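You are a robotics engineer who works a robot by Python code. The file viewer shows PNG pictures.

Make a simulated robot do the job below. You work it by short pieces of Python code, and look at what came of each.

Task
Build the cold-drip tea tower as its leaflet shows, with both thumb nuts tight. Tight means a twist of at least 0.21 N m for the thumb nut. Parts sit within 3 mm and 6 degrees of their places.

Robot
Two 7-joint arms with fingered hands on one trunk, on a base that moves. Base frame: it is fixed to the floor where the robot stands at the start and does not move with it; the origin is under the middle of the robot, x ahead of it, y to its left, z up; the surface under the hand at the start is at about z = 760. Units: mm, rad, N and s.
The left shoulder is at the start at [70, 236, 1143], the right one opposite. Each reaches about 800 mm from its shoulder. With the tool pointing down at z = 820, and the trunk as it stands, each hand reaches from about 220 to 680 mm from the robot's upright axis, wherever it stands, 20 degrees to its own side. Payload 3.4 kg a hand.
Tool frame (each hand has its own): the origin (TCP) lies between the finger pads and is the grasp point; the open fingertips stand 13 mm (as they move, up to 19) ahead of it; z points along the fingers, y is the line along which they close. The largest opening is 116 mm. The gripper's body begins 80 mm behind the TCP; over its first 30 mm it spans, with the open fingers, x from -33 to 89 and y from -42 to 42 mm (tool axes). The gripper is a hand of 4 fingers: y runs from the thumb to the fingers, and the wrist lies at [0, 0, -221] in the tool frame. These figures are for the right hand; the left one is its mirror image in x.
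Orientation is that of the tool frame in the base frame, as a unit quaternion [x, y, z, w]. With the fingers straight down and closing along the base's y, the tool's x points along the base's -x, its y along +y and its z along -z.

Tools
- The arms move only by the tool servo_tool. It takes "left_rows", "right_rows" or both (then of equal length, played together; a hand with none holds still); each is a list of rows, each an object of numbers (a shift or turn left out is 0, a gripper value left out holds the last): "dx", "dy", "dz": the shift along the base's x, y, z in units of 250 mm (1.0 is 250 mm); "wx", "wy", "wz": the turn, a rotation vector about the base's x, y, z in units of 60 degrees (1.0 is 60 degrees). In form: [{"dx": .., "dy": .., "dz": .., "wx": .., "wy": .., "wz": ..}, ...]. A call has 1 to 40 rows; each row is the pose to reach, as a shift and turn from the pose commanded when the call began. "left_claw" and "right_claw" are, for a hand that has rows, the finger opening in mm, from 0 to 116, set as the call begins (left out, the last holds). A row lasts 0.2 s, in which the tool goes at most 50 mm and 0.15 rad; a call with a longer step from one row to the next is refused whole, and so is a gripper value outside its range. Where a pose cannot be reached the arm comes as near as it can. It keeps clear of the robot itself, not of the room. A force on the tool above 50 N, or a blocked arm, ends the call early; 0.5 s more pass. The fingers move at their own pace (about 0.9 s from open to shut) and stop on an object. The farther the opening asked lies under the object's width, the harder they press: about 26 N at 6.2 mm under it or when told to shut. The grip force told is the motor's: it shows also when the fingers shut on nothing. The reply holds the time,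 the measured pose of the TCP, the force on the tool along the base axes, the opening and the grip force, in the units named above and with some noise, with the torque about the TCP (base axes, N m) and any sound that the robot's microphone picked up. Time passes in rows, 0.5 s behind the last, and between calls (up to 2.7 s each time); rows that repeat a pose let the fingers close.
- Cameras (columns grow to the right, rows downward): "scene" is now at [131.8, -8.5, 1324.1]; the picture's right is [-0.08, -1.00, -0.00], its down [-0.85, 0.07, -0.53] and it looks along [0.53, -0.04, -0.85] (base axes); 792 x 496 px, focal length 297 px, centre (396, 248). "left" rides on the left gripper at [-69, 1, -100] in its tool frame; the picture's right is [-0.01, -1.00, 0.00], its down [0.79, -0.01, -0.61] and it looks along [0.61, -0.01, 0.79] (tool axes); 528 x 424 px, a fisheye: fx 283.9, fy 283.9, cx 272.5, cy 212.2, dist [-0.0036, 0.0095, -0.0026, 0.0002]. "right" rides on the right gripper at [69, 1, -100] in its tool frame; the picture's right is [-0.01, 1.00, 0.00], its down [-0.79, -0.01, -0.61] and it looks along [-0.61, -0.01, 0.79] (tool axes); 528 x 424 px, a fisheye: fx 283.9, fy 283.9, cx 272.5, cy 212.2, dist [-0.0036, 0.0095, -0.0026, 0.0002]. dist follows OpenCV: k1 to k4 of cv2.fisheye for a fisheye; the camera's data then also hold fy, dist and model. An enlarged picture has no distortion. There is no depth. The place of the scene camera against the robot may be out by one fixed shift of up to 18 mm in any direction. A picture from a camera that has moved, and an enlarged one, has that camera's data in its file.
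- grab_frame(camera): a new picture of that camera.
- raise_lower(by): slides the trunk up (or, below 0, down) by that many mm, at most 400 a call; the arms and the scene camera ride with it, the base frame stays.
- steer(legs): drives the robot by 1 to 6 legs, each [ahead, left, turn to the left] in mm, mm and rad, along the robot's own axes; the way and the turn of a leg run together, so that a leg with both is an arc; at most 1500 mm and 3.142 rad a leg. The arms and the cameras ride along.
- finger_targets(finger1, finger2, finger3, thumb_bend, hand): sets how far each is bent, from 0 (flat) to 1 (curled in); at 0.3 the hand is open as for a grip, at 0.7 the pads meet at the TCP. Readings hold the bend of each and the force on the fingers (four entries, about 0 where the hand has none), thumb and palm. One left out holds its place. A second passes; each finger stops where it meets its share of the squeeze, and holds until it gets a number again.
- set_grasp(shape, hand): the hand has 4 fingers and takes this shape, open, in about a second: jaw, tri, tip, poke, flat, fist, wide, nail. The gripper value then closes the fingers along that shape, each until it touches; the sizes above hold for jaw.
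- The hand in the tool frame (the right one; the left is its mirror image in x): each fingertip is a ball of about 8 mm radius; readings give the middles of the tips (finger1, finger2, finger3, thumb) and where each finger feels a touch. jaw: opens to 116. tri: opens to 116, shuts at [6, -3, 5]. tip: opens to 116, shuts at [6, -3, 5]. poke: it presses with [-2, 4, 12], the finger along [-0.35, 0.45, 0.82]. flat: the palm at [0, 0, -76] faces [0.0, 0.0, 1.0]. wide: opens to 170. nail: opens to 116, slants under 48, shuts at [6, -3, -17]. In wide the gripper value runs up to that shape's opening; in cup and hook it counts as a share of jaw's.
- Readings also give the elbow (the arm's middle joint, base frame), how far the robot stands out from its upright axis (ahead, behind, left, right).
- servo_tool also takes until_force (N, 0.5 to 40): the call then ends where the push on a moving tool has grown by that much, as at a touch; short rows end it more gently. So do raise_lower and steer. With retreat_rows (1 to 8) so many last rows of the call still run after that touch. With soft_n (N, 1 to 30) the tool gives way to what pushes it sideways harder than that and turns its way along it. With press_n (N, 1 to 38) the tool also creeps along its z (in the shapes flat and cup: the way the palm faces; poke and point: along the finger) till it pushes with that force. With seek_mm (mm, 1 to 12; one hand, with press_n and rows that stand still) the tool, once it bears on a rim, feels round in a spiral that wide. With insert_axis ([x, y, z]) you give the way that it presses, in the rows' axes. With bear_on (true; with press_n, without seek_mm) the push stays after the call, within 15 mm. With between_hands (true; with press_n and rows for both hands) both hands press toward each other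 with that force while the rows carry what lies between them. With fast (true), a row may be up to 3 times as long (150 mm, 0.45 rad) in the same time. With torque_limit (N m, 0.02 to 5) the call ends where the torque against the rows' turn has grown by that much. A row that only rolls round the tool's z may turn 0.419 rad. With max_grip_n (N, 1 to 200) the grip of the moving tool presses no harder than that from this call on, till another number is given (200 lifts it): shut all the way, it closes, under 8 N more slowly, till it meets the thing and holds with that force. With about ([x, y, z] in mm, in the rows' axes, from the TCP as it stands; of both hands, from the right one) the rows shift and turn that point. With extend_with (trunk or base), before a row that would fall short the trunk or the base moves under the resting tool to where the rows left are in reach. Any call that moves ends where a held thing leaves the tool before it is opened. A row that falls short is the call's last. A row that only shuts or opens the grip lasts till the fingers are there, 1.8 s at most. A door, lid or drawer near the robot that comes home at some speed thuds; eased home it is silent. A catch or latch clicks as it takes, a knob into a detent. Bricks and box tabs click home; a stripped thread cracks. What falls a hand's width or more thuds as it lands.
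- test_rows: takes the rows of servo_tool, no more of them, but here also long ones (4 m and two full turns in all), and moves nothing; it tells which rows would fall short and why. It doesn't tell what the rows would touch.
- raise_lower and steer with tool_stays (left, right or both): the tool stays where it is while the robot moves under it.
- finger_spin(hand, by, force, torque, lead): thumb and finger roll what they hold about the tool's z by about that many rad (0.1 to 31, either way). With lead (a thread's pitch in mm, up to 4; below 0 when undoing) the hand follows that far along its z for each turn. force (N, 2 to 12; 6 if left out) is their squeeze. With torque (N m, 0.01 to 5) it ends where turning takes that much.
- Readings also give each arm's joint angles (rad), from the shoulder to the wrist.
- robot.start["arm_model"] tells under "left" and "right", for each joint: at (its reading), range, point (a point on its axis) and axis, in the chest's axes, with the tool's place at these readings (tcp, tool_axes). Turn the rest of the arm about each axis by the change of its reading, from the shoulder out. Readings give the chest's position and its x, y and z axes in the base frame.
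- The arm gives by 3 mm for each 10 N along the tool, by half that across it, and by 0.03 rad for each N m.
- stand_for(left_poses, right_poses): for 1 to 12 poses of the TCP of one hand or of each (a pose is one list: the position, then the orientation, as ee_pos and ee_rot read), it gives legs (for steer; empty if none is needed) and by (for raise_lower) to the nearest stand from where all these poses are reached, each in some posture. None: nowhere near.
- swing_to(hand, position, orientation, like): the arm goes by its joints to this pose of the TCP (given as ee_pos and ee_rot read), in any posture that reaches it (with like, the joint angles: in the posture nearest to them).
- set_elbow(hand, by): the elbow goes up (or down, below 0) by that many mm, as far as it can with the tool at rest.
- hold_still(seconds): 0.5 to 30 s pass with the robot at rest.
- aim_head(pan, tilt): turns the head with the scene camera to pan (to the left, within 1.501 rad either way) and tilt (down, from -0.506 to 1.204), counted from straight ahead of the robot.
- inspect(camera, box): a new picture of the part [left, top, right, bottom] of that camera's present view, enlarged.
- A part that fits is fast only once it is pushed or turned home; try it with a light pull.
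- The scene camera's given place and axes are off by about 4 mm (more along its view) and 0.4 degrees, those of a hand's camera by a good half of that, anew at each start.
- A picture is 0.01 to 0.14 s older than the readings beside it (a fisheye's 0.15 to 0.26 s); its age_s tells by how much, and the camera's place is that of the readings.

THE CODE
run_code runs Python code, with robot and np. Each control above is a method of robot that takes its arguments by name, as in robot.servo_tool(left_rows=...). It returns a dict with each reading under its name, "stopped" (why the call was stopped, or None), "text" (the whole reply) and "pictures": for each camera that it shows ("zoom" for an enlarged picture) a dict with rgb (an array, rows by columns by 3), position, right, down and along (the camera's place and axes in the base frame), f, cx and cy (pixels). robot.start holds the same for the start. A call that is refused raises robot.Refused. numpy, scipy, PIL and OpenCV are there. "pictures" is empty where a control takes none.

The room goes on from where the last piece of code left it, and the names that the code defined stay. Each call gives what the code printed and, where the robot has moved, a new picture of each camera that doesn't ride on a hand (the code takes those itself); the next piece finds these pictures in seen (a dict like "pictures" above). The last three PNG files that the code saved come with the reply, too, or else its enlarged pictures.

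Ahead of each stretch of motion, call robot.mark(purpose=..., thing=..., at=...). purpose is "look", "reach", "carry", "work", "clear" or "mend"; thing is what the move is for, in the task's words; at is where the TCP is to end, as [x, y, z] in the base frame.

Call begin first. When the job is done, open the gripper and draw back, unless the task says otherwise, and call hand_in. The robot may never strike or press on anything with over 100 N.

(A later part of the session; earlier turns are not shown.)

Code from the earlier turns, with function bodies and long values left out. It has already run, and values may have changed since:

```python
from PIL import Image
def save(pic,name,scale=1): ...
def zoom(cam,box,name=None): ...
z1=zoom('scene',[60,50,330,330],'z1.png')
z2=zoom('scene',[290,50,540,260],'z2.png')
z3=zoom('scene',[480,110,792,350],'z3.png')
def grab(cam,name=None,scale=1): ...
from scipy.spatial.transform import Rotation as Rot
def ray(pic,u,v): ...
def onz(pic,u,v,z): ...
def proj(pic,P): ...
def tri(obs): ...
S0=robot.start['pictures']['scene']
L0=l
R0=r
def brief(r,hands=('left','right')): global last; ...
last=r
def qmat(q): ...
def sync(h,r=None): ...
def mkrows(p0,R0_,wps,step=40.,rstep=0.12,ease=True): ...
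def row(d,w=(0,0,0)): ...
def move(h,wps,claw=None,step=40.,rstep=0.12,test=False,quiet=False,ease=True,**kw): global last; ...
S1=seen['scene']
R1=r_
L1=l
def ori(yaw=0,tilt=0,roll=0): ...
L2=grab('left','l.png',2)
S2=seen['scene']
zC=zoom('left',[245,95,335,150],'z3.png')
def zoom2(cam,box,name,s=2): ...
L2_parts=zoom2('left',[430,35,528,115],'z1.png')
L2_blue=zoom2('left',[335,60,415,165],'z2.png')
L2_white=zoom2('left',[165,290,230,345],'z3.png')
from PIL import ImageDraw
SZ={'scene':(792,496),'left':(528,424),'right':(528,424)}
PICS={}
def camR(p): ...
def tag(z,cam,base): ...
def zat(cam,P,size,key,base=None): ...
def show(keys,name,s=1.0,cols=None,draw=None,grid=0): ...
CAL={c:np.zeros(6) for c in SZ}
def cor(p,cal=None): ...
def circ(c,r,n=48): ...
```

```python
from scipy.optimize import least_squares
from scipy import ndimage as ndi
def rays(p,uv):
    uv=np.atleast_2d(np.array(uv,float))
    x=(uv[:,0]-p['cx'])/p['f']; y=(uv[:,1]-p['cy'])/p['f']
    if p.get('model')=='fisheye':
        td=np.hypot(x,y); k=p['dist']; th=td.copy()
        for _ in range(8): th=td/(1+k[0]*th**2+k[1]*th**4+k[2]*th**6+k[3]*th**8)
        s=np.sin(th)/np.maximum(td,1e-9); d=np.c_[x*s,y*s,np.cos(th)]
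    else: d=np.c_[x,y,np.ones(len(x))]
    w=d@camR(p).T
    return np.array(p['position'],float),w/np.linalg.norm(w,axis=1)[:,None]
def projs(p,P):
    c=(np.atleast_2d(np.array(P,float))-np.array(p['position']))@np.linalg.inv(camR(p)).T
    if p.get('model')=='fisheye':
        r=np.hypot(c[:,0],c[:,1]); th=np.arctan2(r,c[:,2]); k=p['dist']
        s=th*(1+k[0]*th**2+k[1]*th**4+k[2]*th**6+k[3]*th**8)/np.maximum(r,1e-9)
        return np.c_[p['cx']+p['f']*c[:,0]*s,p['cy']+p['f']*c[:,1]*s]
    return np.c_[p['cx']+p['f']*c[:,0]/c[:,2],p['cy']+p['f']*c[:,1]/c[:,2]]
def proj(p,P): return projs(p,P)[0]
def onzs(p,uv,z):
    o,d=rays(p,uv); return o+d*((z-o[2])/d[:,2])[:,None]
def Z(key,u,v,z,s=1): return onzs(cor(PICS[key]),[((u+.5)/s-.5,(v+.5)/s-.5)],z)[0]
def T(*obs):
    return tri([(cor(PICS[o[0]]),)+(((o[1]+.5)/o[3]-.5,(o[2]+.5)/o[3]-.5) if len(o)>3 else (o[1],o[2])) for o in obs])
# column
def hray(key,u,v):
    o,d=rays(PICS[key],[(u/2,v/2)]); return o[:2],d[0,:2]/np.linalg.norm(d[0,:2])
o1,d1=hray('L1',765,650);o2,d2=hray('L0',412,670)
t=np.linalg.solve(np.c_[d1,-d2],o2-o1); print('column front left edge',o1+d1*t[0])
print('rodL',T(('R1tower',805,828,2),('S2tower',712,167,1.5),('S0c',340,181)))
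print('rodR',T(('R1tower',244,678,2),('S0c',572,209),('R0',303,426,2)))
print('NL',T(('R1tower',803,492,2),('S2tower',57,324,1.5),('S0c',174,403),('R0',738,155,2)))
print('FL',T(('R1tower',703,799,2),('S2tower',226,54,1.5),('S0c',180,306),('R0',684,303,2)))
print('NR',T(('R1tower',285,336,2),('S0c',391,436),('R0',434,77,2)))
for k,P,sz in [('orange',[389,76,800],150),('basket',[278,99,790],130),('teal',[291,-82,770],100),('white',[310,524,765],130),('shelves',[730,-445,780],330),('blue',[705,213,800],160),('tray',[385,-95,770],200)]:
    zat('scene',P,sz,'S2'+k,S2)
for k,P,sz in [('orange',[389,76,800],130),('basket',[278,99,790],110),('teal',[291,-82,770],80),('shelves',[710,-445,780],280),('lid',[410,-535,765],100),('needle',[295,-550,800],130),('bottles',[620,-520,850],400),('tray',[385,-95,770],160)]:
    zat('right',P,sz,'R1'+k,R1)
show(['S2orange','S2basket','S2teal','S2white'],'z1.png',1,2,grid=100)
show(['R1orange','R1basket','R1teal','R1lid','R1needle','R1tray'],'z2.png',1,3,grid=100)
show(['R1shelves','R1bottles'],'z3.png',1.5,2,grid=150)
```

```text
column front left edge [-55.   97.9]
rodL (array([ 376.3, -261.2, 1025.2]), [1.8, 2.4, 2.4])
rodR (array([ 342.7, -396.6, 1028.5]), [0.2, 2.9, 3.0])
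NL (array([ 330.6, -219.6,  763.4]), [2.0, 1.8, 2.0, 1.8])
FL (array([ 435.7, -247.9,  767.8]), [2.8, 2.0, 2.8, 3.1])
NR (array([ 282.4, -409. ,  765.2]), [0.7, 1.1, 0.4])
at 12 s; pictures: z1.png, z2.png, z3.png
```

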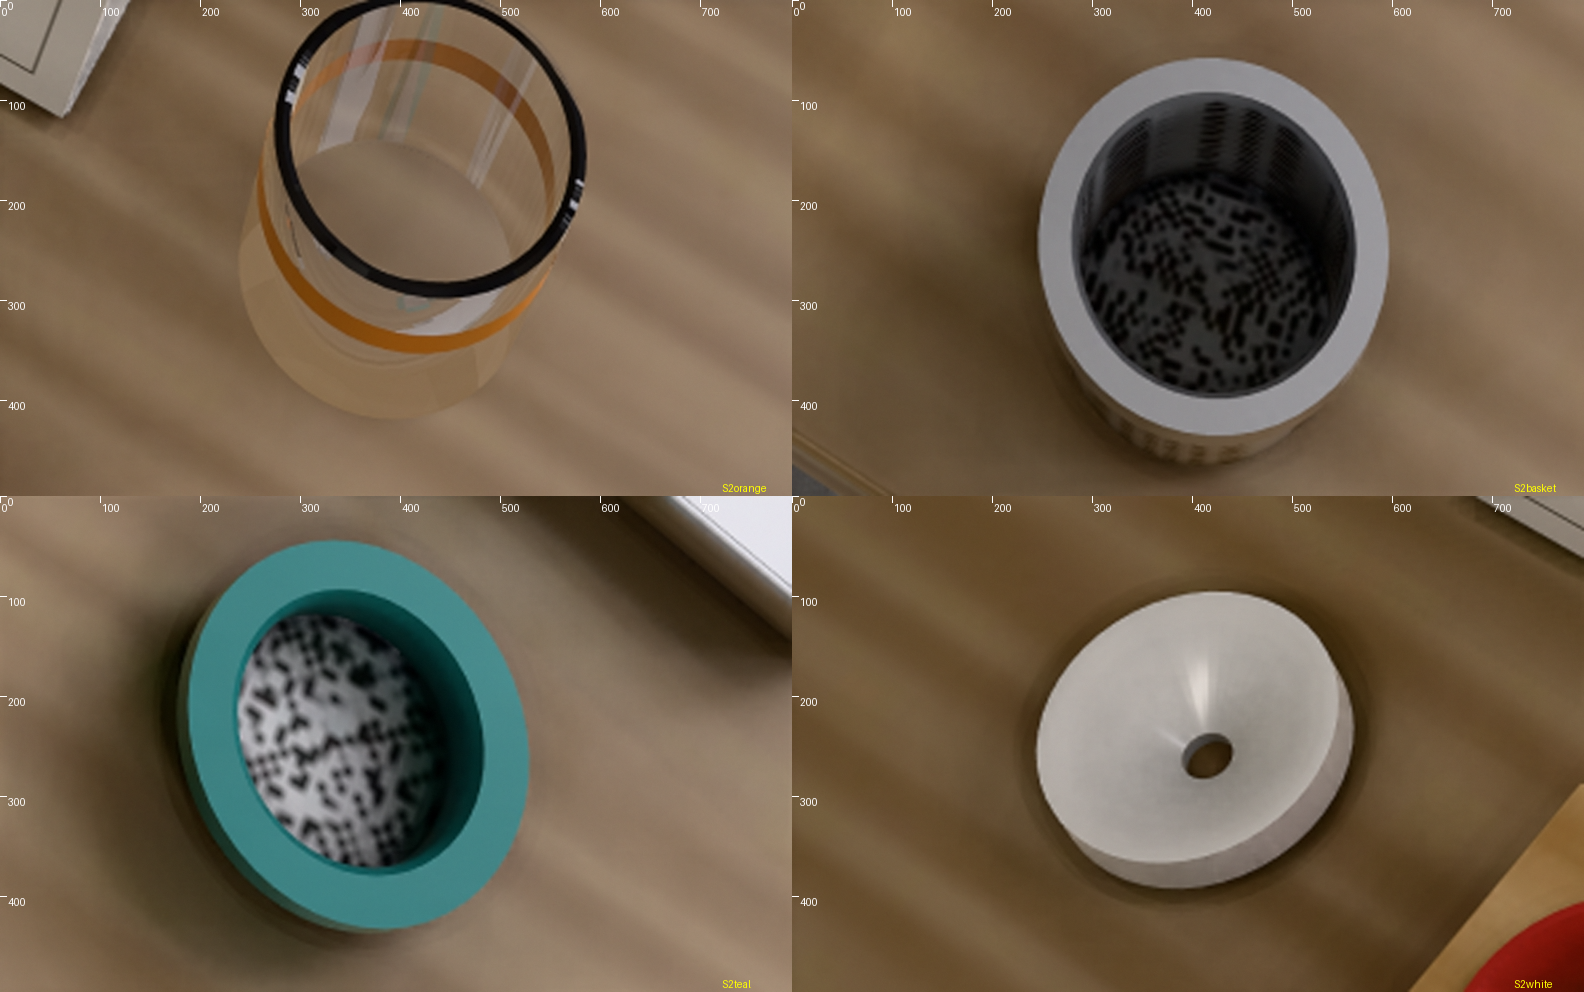

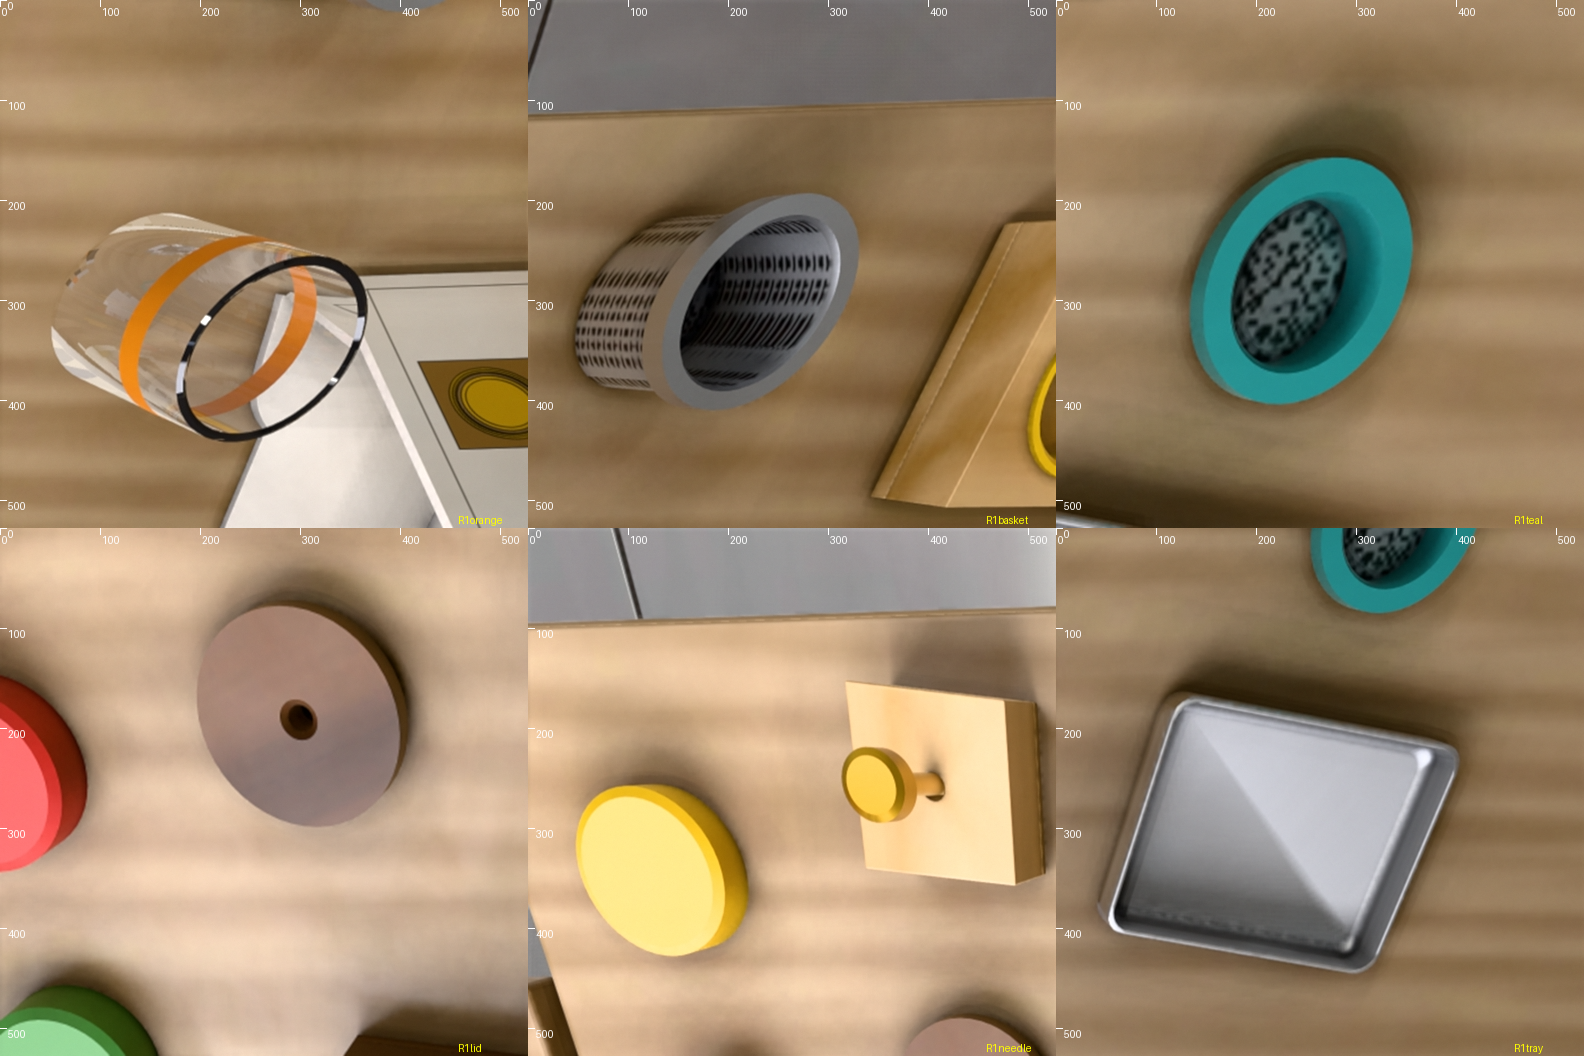

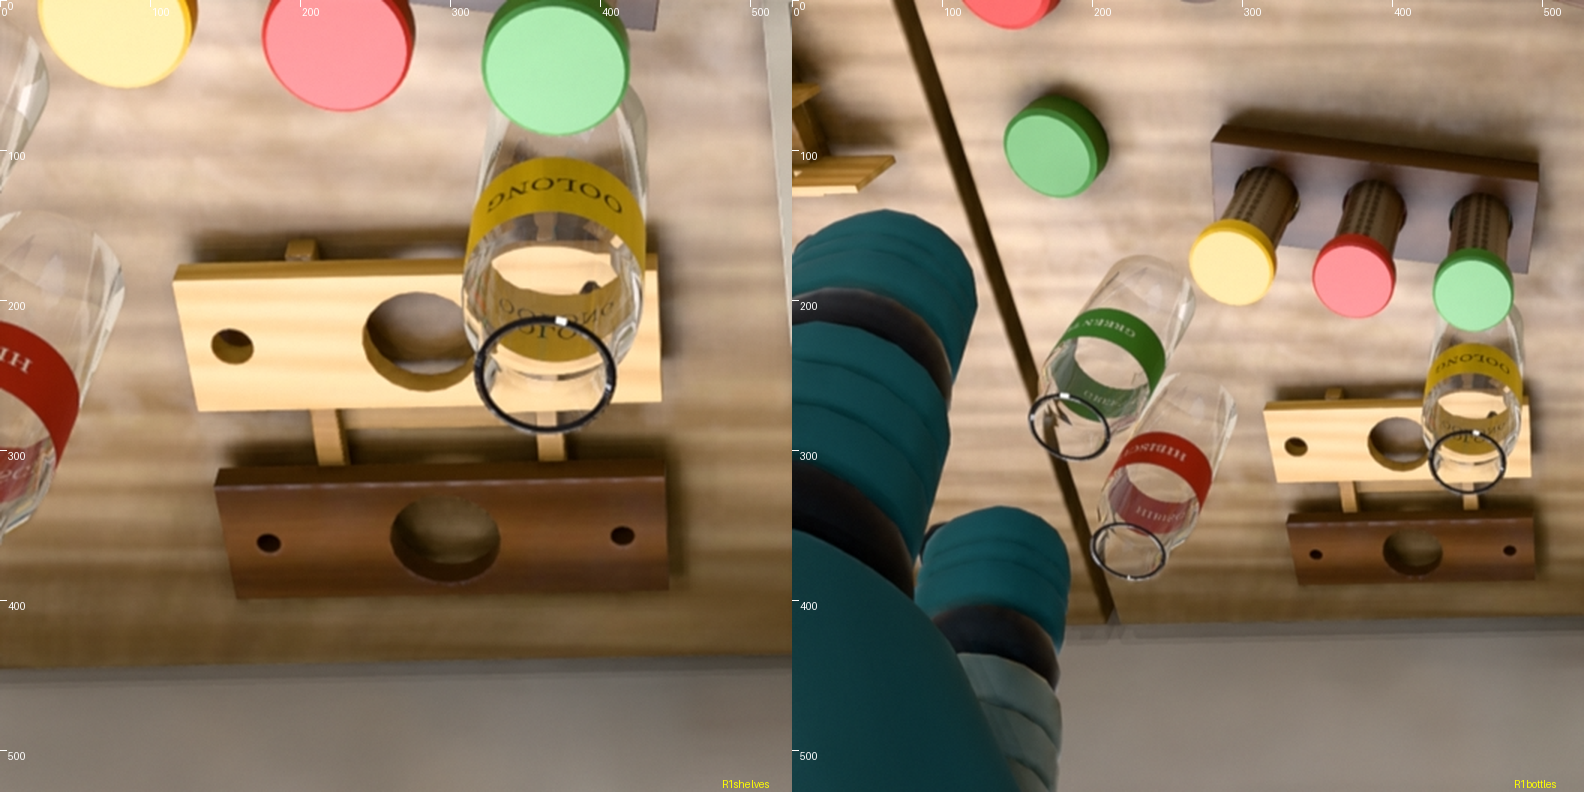

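```python
CH={'lum':lambda a:a.mean(2),'dark':lambda a:-a.mean(2),'yellow':lambda a:(a[...,0]+a[...,1])/2-a[...,2]*1.2,'teal':lambda a:(a[...,1]+a[...,2])/2-a[...,0],
    'blue':lambda a:a[...,2]-a[...,0],'b':lambda a:a[...,2],'nb':lambda a:-a[...,2],'green':lambda a:a[...,1]-(a[...,0]+a[...,2])/2,'grey':lambda a:a[...,2]-0.8*a[...,0],'orange':lambda a:a[...,0]-a[...,2]*1.5}
def chan(key,ch,sig=1.0):
    a=np.asarray(PICS[key]['rgb']).astype(float)
    if ch=='any': return [ndi.gaussian_filter(a[...,i],sig) for i in range(3)]
    return [ndi.gaussian_filter(CH[ch](a),sig)]
def samp(ims,q): return np.array([ndi.map_coordinates(im,[q[...,1],q[...,0]],order=1,mode='nearest') for im in ims])
def gradn(ims,q,n):
    g=samp(ims,q-0.6*n)-samp(ims,q+0.6*n)
    return g[0] if len(ims)==1 else np.sqrt((g**2).sum(0))
def cedge(key,c,r,ch,search=25,w=3,arc=None,n=72,sig=1.0,scales=(0.94,0.97,1,1.03,1.06),keep=0.35):
    """edge pixels of a level circle whose inside is high in channel ch"""
    p=cor(PICS[key]); ims=chan(key,ch,sig); H,W=ims[0].shape
    a=np.linspace(0,2*np.pi,n,endpoint=False)
    if arc is not None: a=np.concatenate([np.radians(np.linspace(s,e,max(6,int(n*(e-s)/360)))) for s,e in arc])
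    U=np.c_[np.cos(a),np.sin(a),0*a]; Tn=np.c_[-np.sin(a),np.cos(a),0*a]
    q=projs(p,np.array(c)+r*U); t=projs(p,np.array(c)+r*U+0.1*Tn)-q; q0=proj(p,c)
    nn=np.c_[t[:,1],-t[:,0]]; nn/=np.linalg.norm(nn,axis=1)[:,None]; nn*=np.sign(((q-q0)*nn).sum(1))[:,None]
    if search:
        best=(-1e9,None)
        g=np.arange(-search,search+.1,1.0); SH=np.array(np.meshgrid(g,g)).reshape(2,-1).T
        for s in scales:
            qq=q0+(q-q0)*s
            sc=np.clip(gradn(ims,qq[None]+SH[:,None],nn[None]),-25,25).mean(1); i=sc.argmax()
            if sc[i]>best[0]: best=(sc[i],qq+SH[i])
        q=best[1]
    o=np.arange(-w,w+.01,0.1); G=gradn(ims,q[:,None]+o[None,:,None]*nn[:,None],nn[:,None])
    i=G.argmax(1); m=G.max(1); e=q+o[i][:,None]*nn
    ok=(m>keep*np.percentile(m,70))&(i>0)&(i<len(o)-1)&(e[:,0]>2)&(e[:,1]>2)&(e[:,0]<W-3)&(e[:,1]<H-3)
    return e[ok]
def showe(items,name,cols=None,size=400,model=None):
    ims=[]
    for it in items:
        key,e=it[0],it[1]
        a=Image.fromarray(np.asarray(PICS[key]['rgb']).astype(np.uint8))
        lo=e.min(0);hi=e.max(0);c=(lo+hi)/2;h=max(hi-lo)*0.7+3
        x0,y0=int(c[0]-h),int(c[1]-h);n=int(2*h);s=size/n
        im=a.crop((x0,y0,x0+n,y0+n)).resize((size,size),Image.BICUBIC);d=ImageDraw.Draw(im)
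        for u,v in e: x=(u-x0+.5)*s;y=(v-y0+.5)*s;d.ellipse([x-1,y-1,x+1,y+1],fill='red')
        if len(it)>2:
            q=projs(cor(PICS[key]),it[2]); d.line([((u-x0+.5)*s,(v-y0+.5)*s) for u,v in q],fill='cyan')
        d.text((3,3),key,fill='yellow');ims.append(im)
    cols=cols or min(len(ims),4);M=Image.new('RGB',(size*cols,size*(-(-len(ims)//cols))))
    for i,im in enumerate(ims):M.paste(im,(size*(i%cols),size*(i//cols)))
    M.save(name)
zat('left',[705,213,830],130,'L2blueb',L2); zat('scene',[385,76,835],170,'S2orange',S2);zat('scene',[700,213,840],170,'S2blue',S2)
print('orange',T(('S2orange',400,248),('R1orange',272,348),('L0',365,186,2),('S0',340,270)))
print('basket',T(('S2basket',422,247),('R1basket',232,302),('L1',915,172,2),('S0',331,341)))
print('white',T(('S2white',395,230),('L2white',527,507,2),('L1',120,119,2)))
print('blue',T(('L2blue',550,362,2),('S2',444,240)))
print('lid',T(('R1lid',299,191),('S0c',451,329),('R0',288,245,2)))
print('needle',T(('R1needle',343,255),('S0c',579,385),('R0',203,120,2)))
print('teal',T(('S2teal',358,238),('R1teal',250,280),('L0',607,301,2)))
show(['S2orange','S2blue','S2shelves','S2tray'],'z1.png',1,2,grid=100)
```

```text
orange (array([399.2,  77.5, 823.8]), [10.2, 6.3, 3.2, 2.6])
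basket (array([279.4,  89.6, 811.1]), [5.8, 2.5, 10.1, 6.5])
white (array([314.1, 519.2, 777.1]), [5.2, 2.5, 5.6])
blue (array([710.3, 210.9, 849.4]), [9.9, 9.9])
lid (array([ 387.7, -524.7,  760.4]), [0.9, 0.8, 0.8])
needle (array([ 283.2, -509.7,  862. ]), [0.5, 0.6, 1.1])
teal (array([291.9, -81.3, 765.9]), [4.2, 1.2, 5.1])
at 12 s; pictures: z1.png
```

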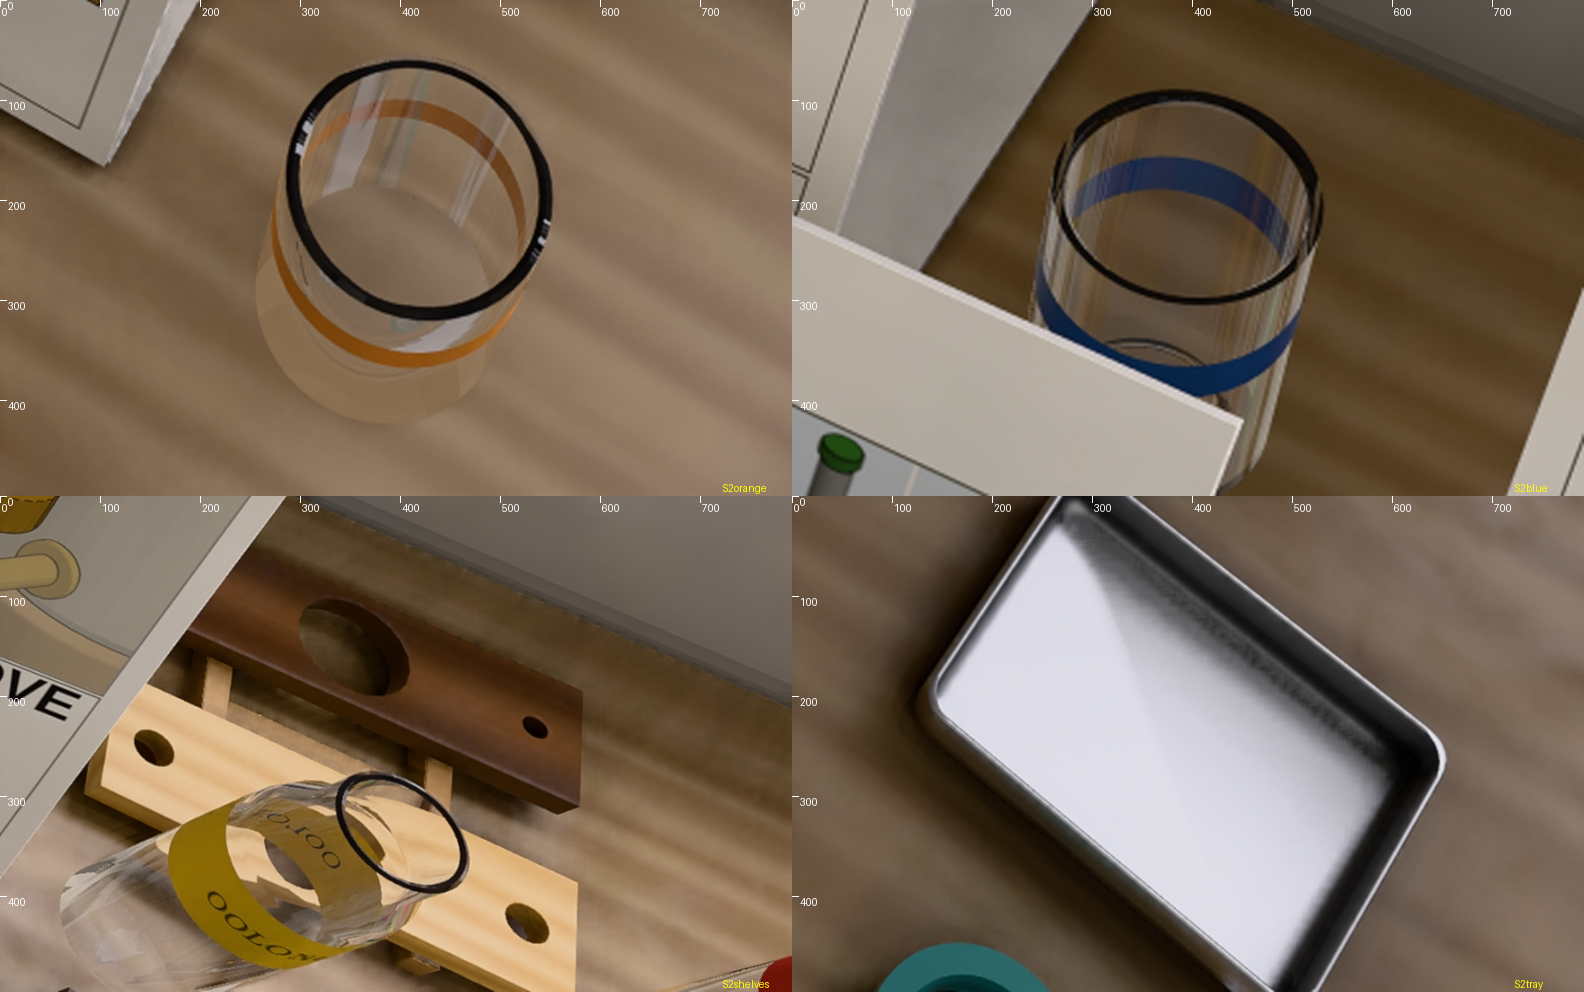

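```python
OBS=[]   # (feature,key,edge pixels)
PTS=[]   # (feature,key,u,v)
FEAT={}  # name -> [x,y,z,r]
def addc(f,key,uv,z,r,ch,s=1,search=8,**kw):
    c=Z(key,uv[0],uv[1],z,s) if uv is not None else FEAT[f][:3]
    if f not in FEAT: FEAT[f]=np.r_[c,r]
    e=cedge(key,c,r,ch,search=search,**kw)
    OBS[:]=[o for o in OBS if not(o[0]==f and o[1]==key)]
    OBS.append((f,key,e)); return (key,e)
it=[]
it+=[addc('ring','S2tower',(433,445),770,35,'yellow',1.5),addc('ring','R1tower',(512,585),770,35,'yellow',2),addc('ring','S0c',(282,364),770,35,'yellow',search=4,w=1.5),addc('ring','R0',(569,193),770,35,'yellow',2,search=3,w=1.2,sig=.6)]
it+=[addc('teal','S2teal',(358,238),766,25,'teal',search=15,w=5,sig=1.5),addc('teal','R1teal',(248,280),766,25,'teal',w=4),addc('teal','L0',(607,301),766,25,'teal',2,search=3,w=1.5,sig=.6),addc('teal','S0',(427,331),766,25,'teal',search=3,w=1.5,sig=.6)]
it+=[addc('basket','S2basket',(422,247),811,26,'b',search=15,w=5,sig=1.5),addc('basket','R1basket',(232,302),811,26,'b',w=4),addc('basket','L1',(915,172),811,26,'b',2,search=3,w=1.5,sig=.6),addc('basket','S0',(331,341),811,26,'b',search=3,w=1.5,sig=.6)]
it+=[addc('white','S2white',(395,230),777,25,'b',search=10,w=4,sig=1.2),addc('white','L2white',(527,507),777,25,'b',2,w=4),addc('white','L1',(120,119),777,25,'b',2,search=3,w=1.5,sig=.6)]
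it+=[addc('orange','S2orange',(418,190),830,27,'dark',w=4),addc('orange','R1orange',(272,348),830,27,'dark',w=3),addc('orange','L0',(365,186),830,27,'dark',2,search=3,w=1.5,sig=.6)]
it+=[addc('blue','S2blue',(396,197),850,29,'dark',w=3),addc('blue','L2blue',(550,362),850,29,'dark',2,w=3)]
showe(it,'z1.png',5,300)
```

```text
at 12 s; pictures: z1.png
```

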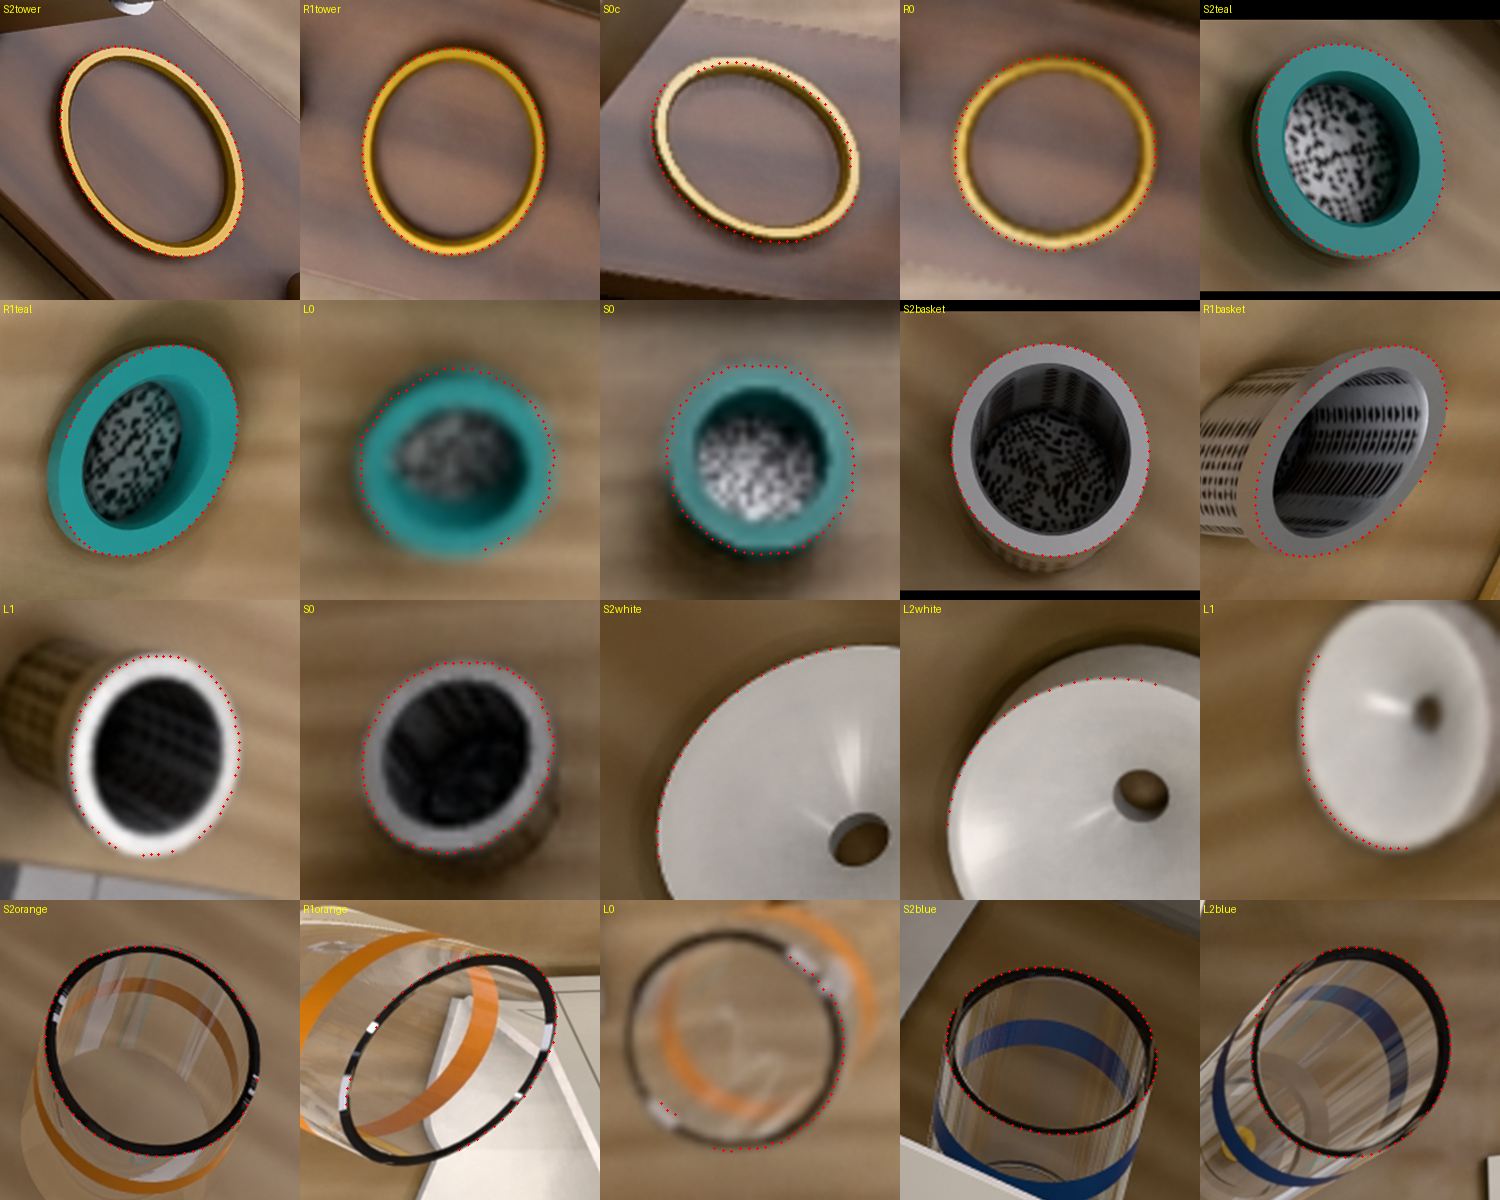

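```python
SC=tuple(np.arange(0.95,1.2,0.02))
it=[addc('ring','S0c',(282,364),770,35,'lum',search=4,w=1.5,scales=SC),
addc('white','S2white',(395,230),777,25,'b',search=10,w=4,sig=1.2,scales=SC),addc('white','L2white',(527,507),777,25,'b',2,w=4,scales=SC),addc('white','L1',(120,119),777,25,'b',2,search=3,w=1.5,sig=.6,scales=SC),
addc('orange','S2orange',(418,190),830,27,'dark',w=4,scales=SC),addc('orange','R1orange',(272,348),830,27,'dark',w=3,scales=SC),addc('orange','L0',(365,186),830,27,'dark',2,search=3,w=1.5,sig=.6,scales=SC),
addc('lid','R1lid',(299,191),762,29,'grey',w=3,scales=SC),addc('lid','S0c',(451,329),762,29,'grey',search=3,w=2,scales=SC)]
def addp(f,*obs):
    FEAT[f]=np.r_[T(*obs)[0],0]
    PTS[:]=[p for p in PTS if p[0]!=f]
    for o in obs:
        s=o[3] if len(o)>3 else 1
        PTS.append((f,o[0],(o[1]+.5)/s-.5,(o[2]+.5)/s-.5))
addp('rodL',('R1tower',805,828,2),('S2tower',712,167,1.5),('S0c',340,181))
addp('rodR',('R1tower',244,678,2),('S0c',572,209),('R0',303,426,2))
addp('NL',('R1tower',803,492,2),('S2tower',57,324,1.5),('S0c',174,403),('R0',738,155,2))
addp('FL',('R1tower',703,799,2),('S2tower',226,54,1.5),('S0c',180,306),('R0',684,303,2))
addp('lidhole',('R1lid',299,191),('S0c',451,329),('R0',288,245,2))
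addp('needle',('R1needle',343,255),('S0c',579,385),('R0',203,120,2))
addp('lsR',('R1shelves',232,346,1.5),('S2shelves',527,427),('S0c',327,120))
addp('dsR',('R1shelves',268,543,1.5),('S2shelves',535,231))
addp('dsC',('R1shelves',445,539,1.5),('S2shelves',354,151))
addp('bottlesTR',('S2blue',450,422),('S0a',490,158))
def bundle(feats=None,fixcal=False,verbose=True,poses=False):
    fs=[f for f in FEAT if (feats is None or f in feats) and (any(o[0]==f for o in OBS) or any(o[0]==f for o in PTS))]
    names=['scene','left','right']
    x0=np.concatenate([CAL[c] for c in names]+[CAL['shift']]+[FEAT[f] for f in fs])
    def unpack(x):
        cal={c:x[6*i:6*i+6] for i,c in enumerate(names)}; cal['shift']=x[18:21]
        return cal,{f:x[21+4*i:25+4*i] for i,f in enumerate(fs)}
    def parts(x):
        cal,F=unpack(x); out=[]; cc={}
        if fixcal: cal=CAL
        def C(k):
            if k not in cc: cc[k]=cor(PICS[k],cal)
            return cc[k]
        for f,k,e in OBS:
            if f not in F or len(e)<4: continue
            p=C(k); X=onzs(p,e,F[f][2]); d=np.hypot(X[:,0]-F[f][0],X[:,1]-F[f][1])-F[f][3]
            D=np.linalg.norm(F[f][:3]-p['position']); sg=np.hypot(0.15+D*0.0005,0.6*D/p['f'])
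            out.append((f,k,d,d/sg*np.sqrt(3/len(e))))
        for f,k,u,v in PTS:
            if f not in F: continue
            p=C(k); D=np.linalg.norm(F[f][:3]-p['position']); d=(proj(p,F[f][:3])-[u,v])*D/p['f']
            out.append((f,k,d,d/np.hypot(0.15+D*0.0005,1.0*D/p['f'])))
        return cal,F,out
    def res(x):
        cal,F,out=parts(x); r=[o[3] for o in out]
        if fixcal: r.append(x[:21]-x0[:21])
        else:
            r+=[cal['scene']/[3,3,4,.005,.005,.005],cal['left']/[1.5,1.5,2.2,.003,.003,.003],cal['right']/[1.5,1.5,2.2,.003,.003,.003],cal['shift']/9]
        r.append(np.array([(F[f][3]-FEAT[f][3])*0.01 for f in fs]))
        return np.concatenate(r)
    s=least_squares(res,x0,loss='soft_l1',f_scale=1.0,x_scale='jac')
    cal,F,out=parts(s.x)
    if not fixcal: CAL.update({k:v.copy() for k,v in cal.items()})
    FEAT.update({k:v.copy() for k,v in F.items()})
    cov=np.linalg.pinv(s.jac.T@s.jac); sd=np.sqrt(np.diag(cov))
    if verbose:
        if not fixcal:
            for i,c in enumerate(names): print(c,CAL[c][:3],np.degrees(CAL[c][3:]).round(2).tolist(),'sd',sd[6*i:6*i+3],np.degrees(sd[6*i+3:6*i+6]).round(2).tolist())
            print('shift',CAL['shift'])
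        for i,f in enumerate(fs):
            if verbose is True or f in verbose: print(f,FEAT[f],'sd',sd[21+4*i:24+4*i],{o[1]:round(float(np.sqrt(np.mean(o[2]**2))),2) for o in out if o[0]==f})
bundle()
showe(it,'z1.png',5,300)
```

```text
scene [-0.7  1.4 -4.3] [-0.09, -0.01, 0.06] sd [1.7 2.7 4.3] [0.11, 0.12, 0.1]
left [-1.4 -0.1  6.6] [-0.48, -0.16, 0.07] sd [1.8 1.2 3.3] [0.25, 0.19, 0.14]
right [-1.1  3.2 -1.3] [0.17, 0.28, 0.11] sd [1.7 3.9 1.5] [0.08, 0.11, 0.1]
shift [ 7.5 -4.2  6.3]
ring [ 358.3 -327.5  789.6   34.5] sd [3.4 1.8 2.8] {'S2tower': 0.26, 'R1tower': 0.3, 'R0': 0.63, 'S0c': 0.33}
teal [292.6 -81.8 780.3  26.2] sd [3.3 1.8 2.7] {'S2teal': 0.2, 'R1teal': 0.13, 'L0': 0.85, 'S0': 0.66}
basket [280.6  89.3 815.5  28.1] sd [3.2 1.8 2.6] {'S2basket': 0.17, 'R1basket': 0.26, 'L1': 0.27, 'S0': 0.67}
white [313.3 517.5 779.9  29.1] sd [3.  2.3 4.1] {'S2white': 0.27, 'L2white': 0.1, 'L1': 0.61}
orange [401.   72.5 845.2  28.8] sd [3.2 1.8 2.7] {'S2orange': 0.4, 'R1orange': 0.31, 'L0': 0.56}
blue [710.4 212.  853.8  28.9] sd [2.7 1.9 3.9] {'S2blue': 0.13, 'L2blue': 0.18}
lid [ 387.7 -520.   774.7   30.9] sd [3.6 2.3 2.9] {'R1lid': 0.58, 'S0c': 1.41}
rodL [ 375.9 -262.3 1038.4   -0. ] sd [3.4 1.8 2.6] {'R1tower': 0.07, 'S2tower': 0.24, 'S0c': 0.81}
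rodR [ 341.7 -394.3 1039.2    0. ] sd [3.4 1.8 2.5] {'R1tower': 0.16, 'S0c': 0.56, 'R0': 0.12}
NL [ 329.2 -222.8  784.2   -0. ] sd [3.4 1.9 3.3] {'R1tower': 0.12, 'S2tower': 0.85, 'S0c': 5.16, 'R0': 0.53}
FL [ 433.7 -249.4  783.7    0. ] sd [3.5 1.9 3.2] {'R1tower': 0.35, 'S2tower': 0.3, 'S0c': 0.97, 'R0': 1.25}
lidhole [ 384.9 -516.6  780.3    0. ] sd [3.6 2.3 3.5] {'R1lid': 0.19, 'S0c': 0.66, 'R0': 1.28}
needle [ 283.7 -503.3  878.3    0. ] sd [3.5 2.1 2.9] {'R1needle': 0.11, 'S0c': 0.32, 'R0': 1.22}
lsR [ 682.3 -503.2  785.1   -0. ] sd [4.  2.6 3.7] {'R1shelves': 0.14, 'S2shelves': 0.14, 'S0c': 1.0}
dsR [ 771.9 -501.4  785.8    0. ] sd [4.4 2.8 4.2] {'R1shelves': 0.03, 'S2shelves': 0.03}
dsC [ 770.4 -433.5  786.     0. ] sd [4.3 2.5 3.9] {'R1shelves': 0.06, 'S2shelves': 0.06}
bottlesTR [ 546.6  146.  1022.6    0. ] sd [3.9 2.1 3.7] {'S2blue': 0.16, 'S0a': 0.63}
at 12 s; pictures: z1.png
```

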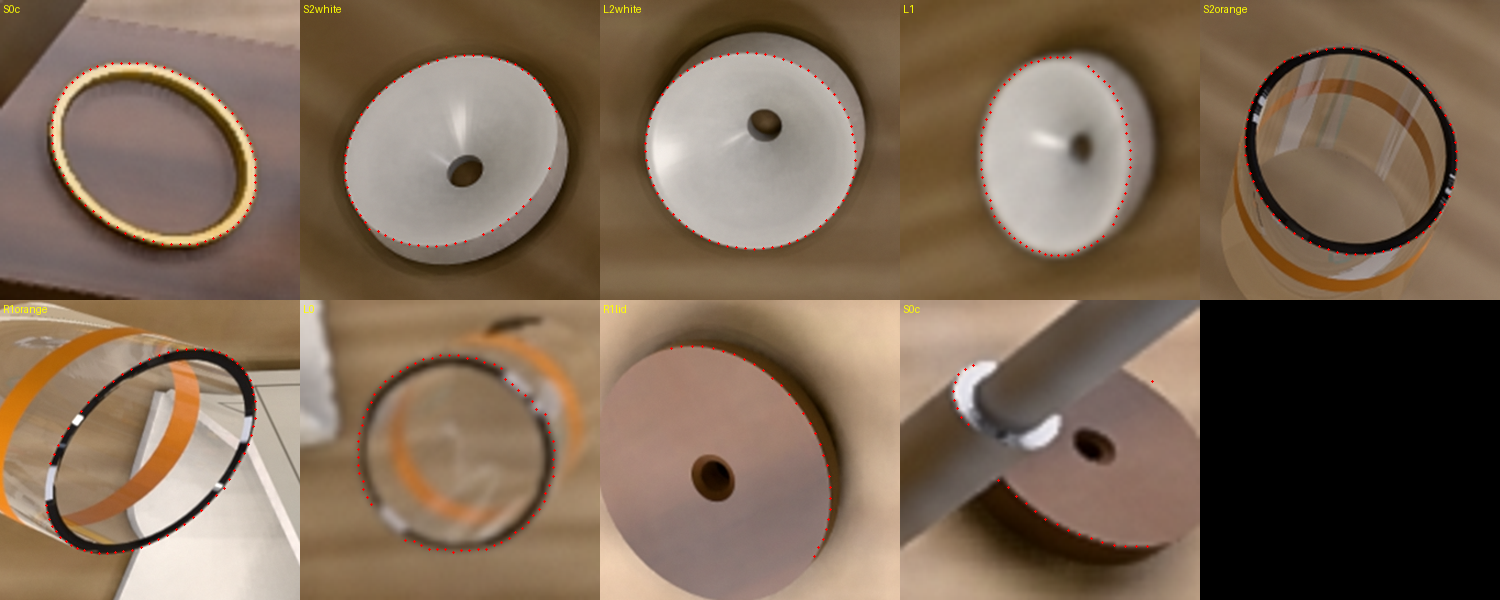

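```python
zat('scene',[540,370,1220],330,'S2lhand',S2)
show(['S2lhand'],'z1.png',1.5,grid=150)
Image.fromarray(np.asarray(S0['rgb']).astype(np.uint8)).crop((560,20,792,260)).resize((928,960),Image.LANCZOS).save('z2.png')
Image.fromarray(np.asarray(S1['rgb']).astype(np.uint8)).crop((280,240,400,380)).resize((840,980),Image.LANCZOS).save('z3.png')
print(last['text'])
```

```text
time: 11.9
left_ee_pos: [569.3, 370.8, 1131.1]
left_ee_rot: [0.002, 0.966, -0.001, 0.259]
left_wrist_force: [-0.2, 0.1, -0.4]
left_torque: [0.02, 0.0, 0.01]
left_grip_width: 115.9
left_gripper_force: 0.0
left_shape: jaw
left_bend: [0.3, 0.3, 0.3, 0.3]
left_finger forces: [0.0, 0.1, 0.0, 0.1, 0.0, 0.0]
left_fingertips: [[-18.6, 66.1, 5.7], [19.0, 66.1, 5.1], [19.4, -65.1, 5.4], [-18.4, -65.9, 4.8]]
left_joint angles: [1.426, 1.227, -1.728, 1.705, -1.983, 0.84, -0.92]
left_elbow: [188.0, 484.0, 1410.4]
right_ee_pos: [343.1, -342.6, 1308.1]
right_ee_rot: [0.0, 1.0, 0.001, -0.001]
right_wrist_force: [0.2, -0.2, -0.4]
right_torque: [-0.02, 0.02, 0.02]
right_grip_width: 116.1
right_gripper_force: 0.2
right_shape: jaw
right_bend: [0.3, 0.3, 0.3, 0.3]
right_finger forces: [0.0, 0.0, 0.1, 0.0, 0.0, 0.0]
right_fingertips: [[19.6, 65.3, 5.8], [-19.0, 65.5, 4.8], [-19.6, -66.4, 4.9], [18.6, -66.6, 5.1]]
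right_joint angles: [0.068, 1.611, 0.26, 2.232, -1.332, 1.801, 2.264]
right_elbow: [96.7, -511.2, 1456.3]
left joints allow a turn about the tool's z of: [2.094, -4.014]
trunk travel left (down, up): [-930.0, 10.0]
robot x, y, heading: [-0.5, 0.2, -0.0]
stands out: [600.0, 263.0, 548.0, 575.0]
chest position: [1.6, -0.2, 1432.6]
chest axes: [[1.0, 0.0, -0.0019], [0.0, 1.0, 0.0], [0.0019, 0.0, 1.0]]
head pan, tilt: [0.55, 0.949]
at 12 s; pictures: z1.png, z2.png, z3.png
```

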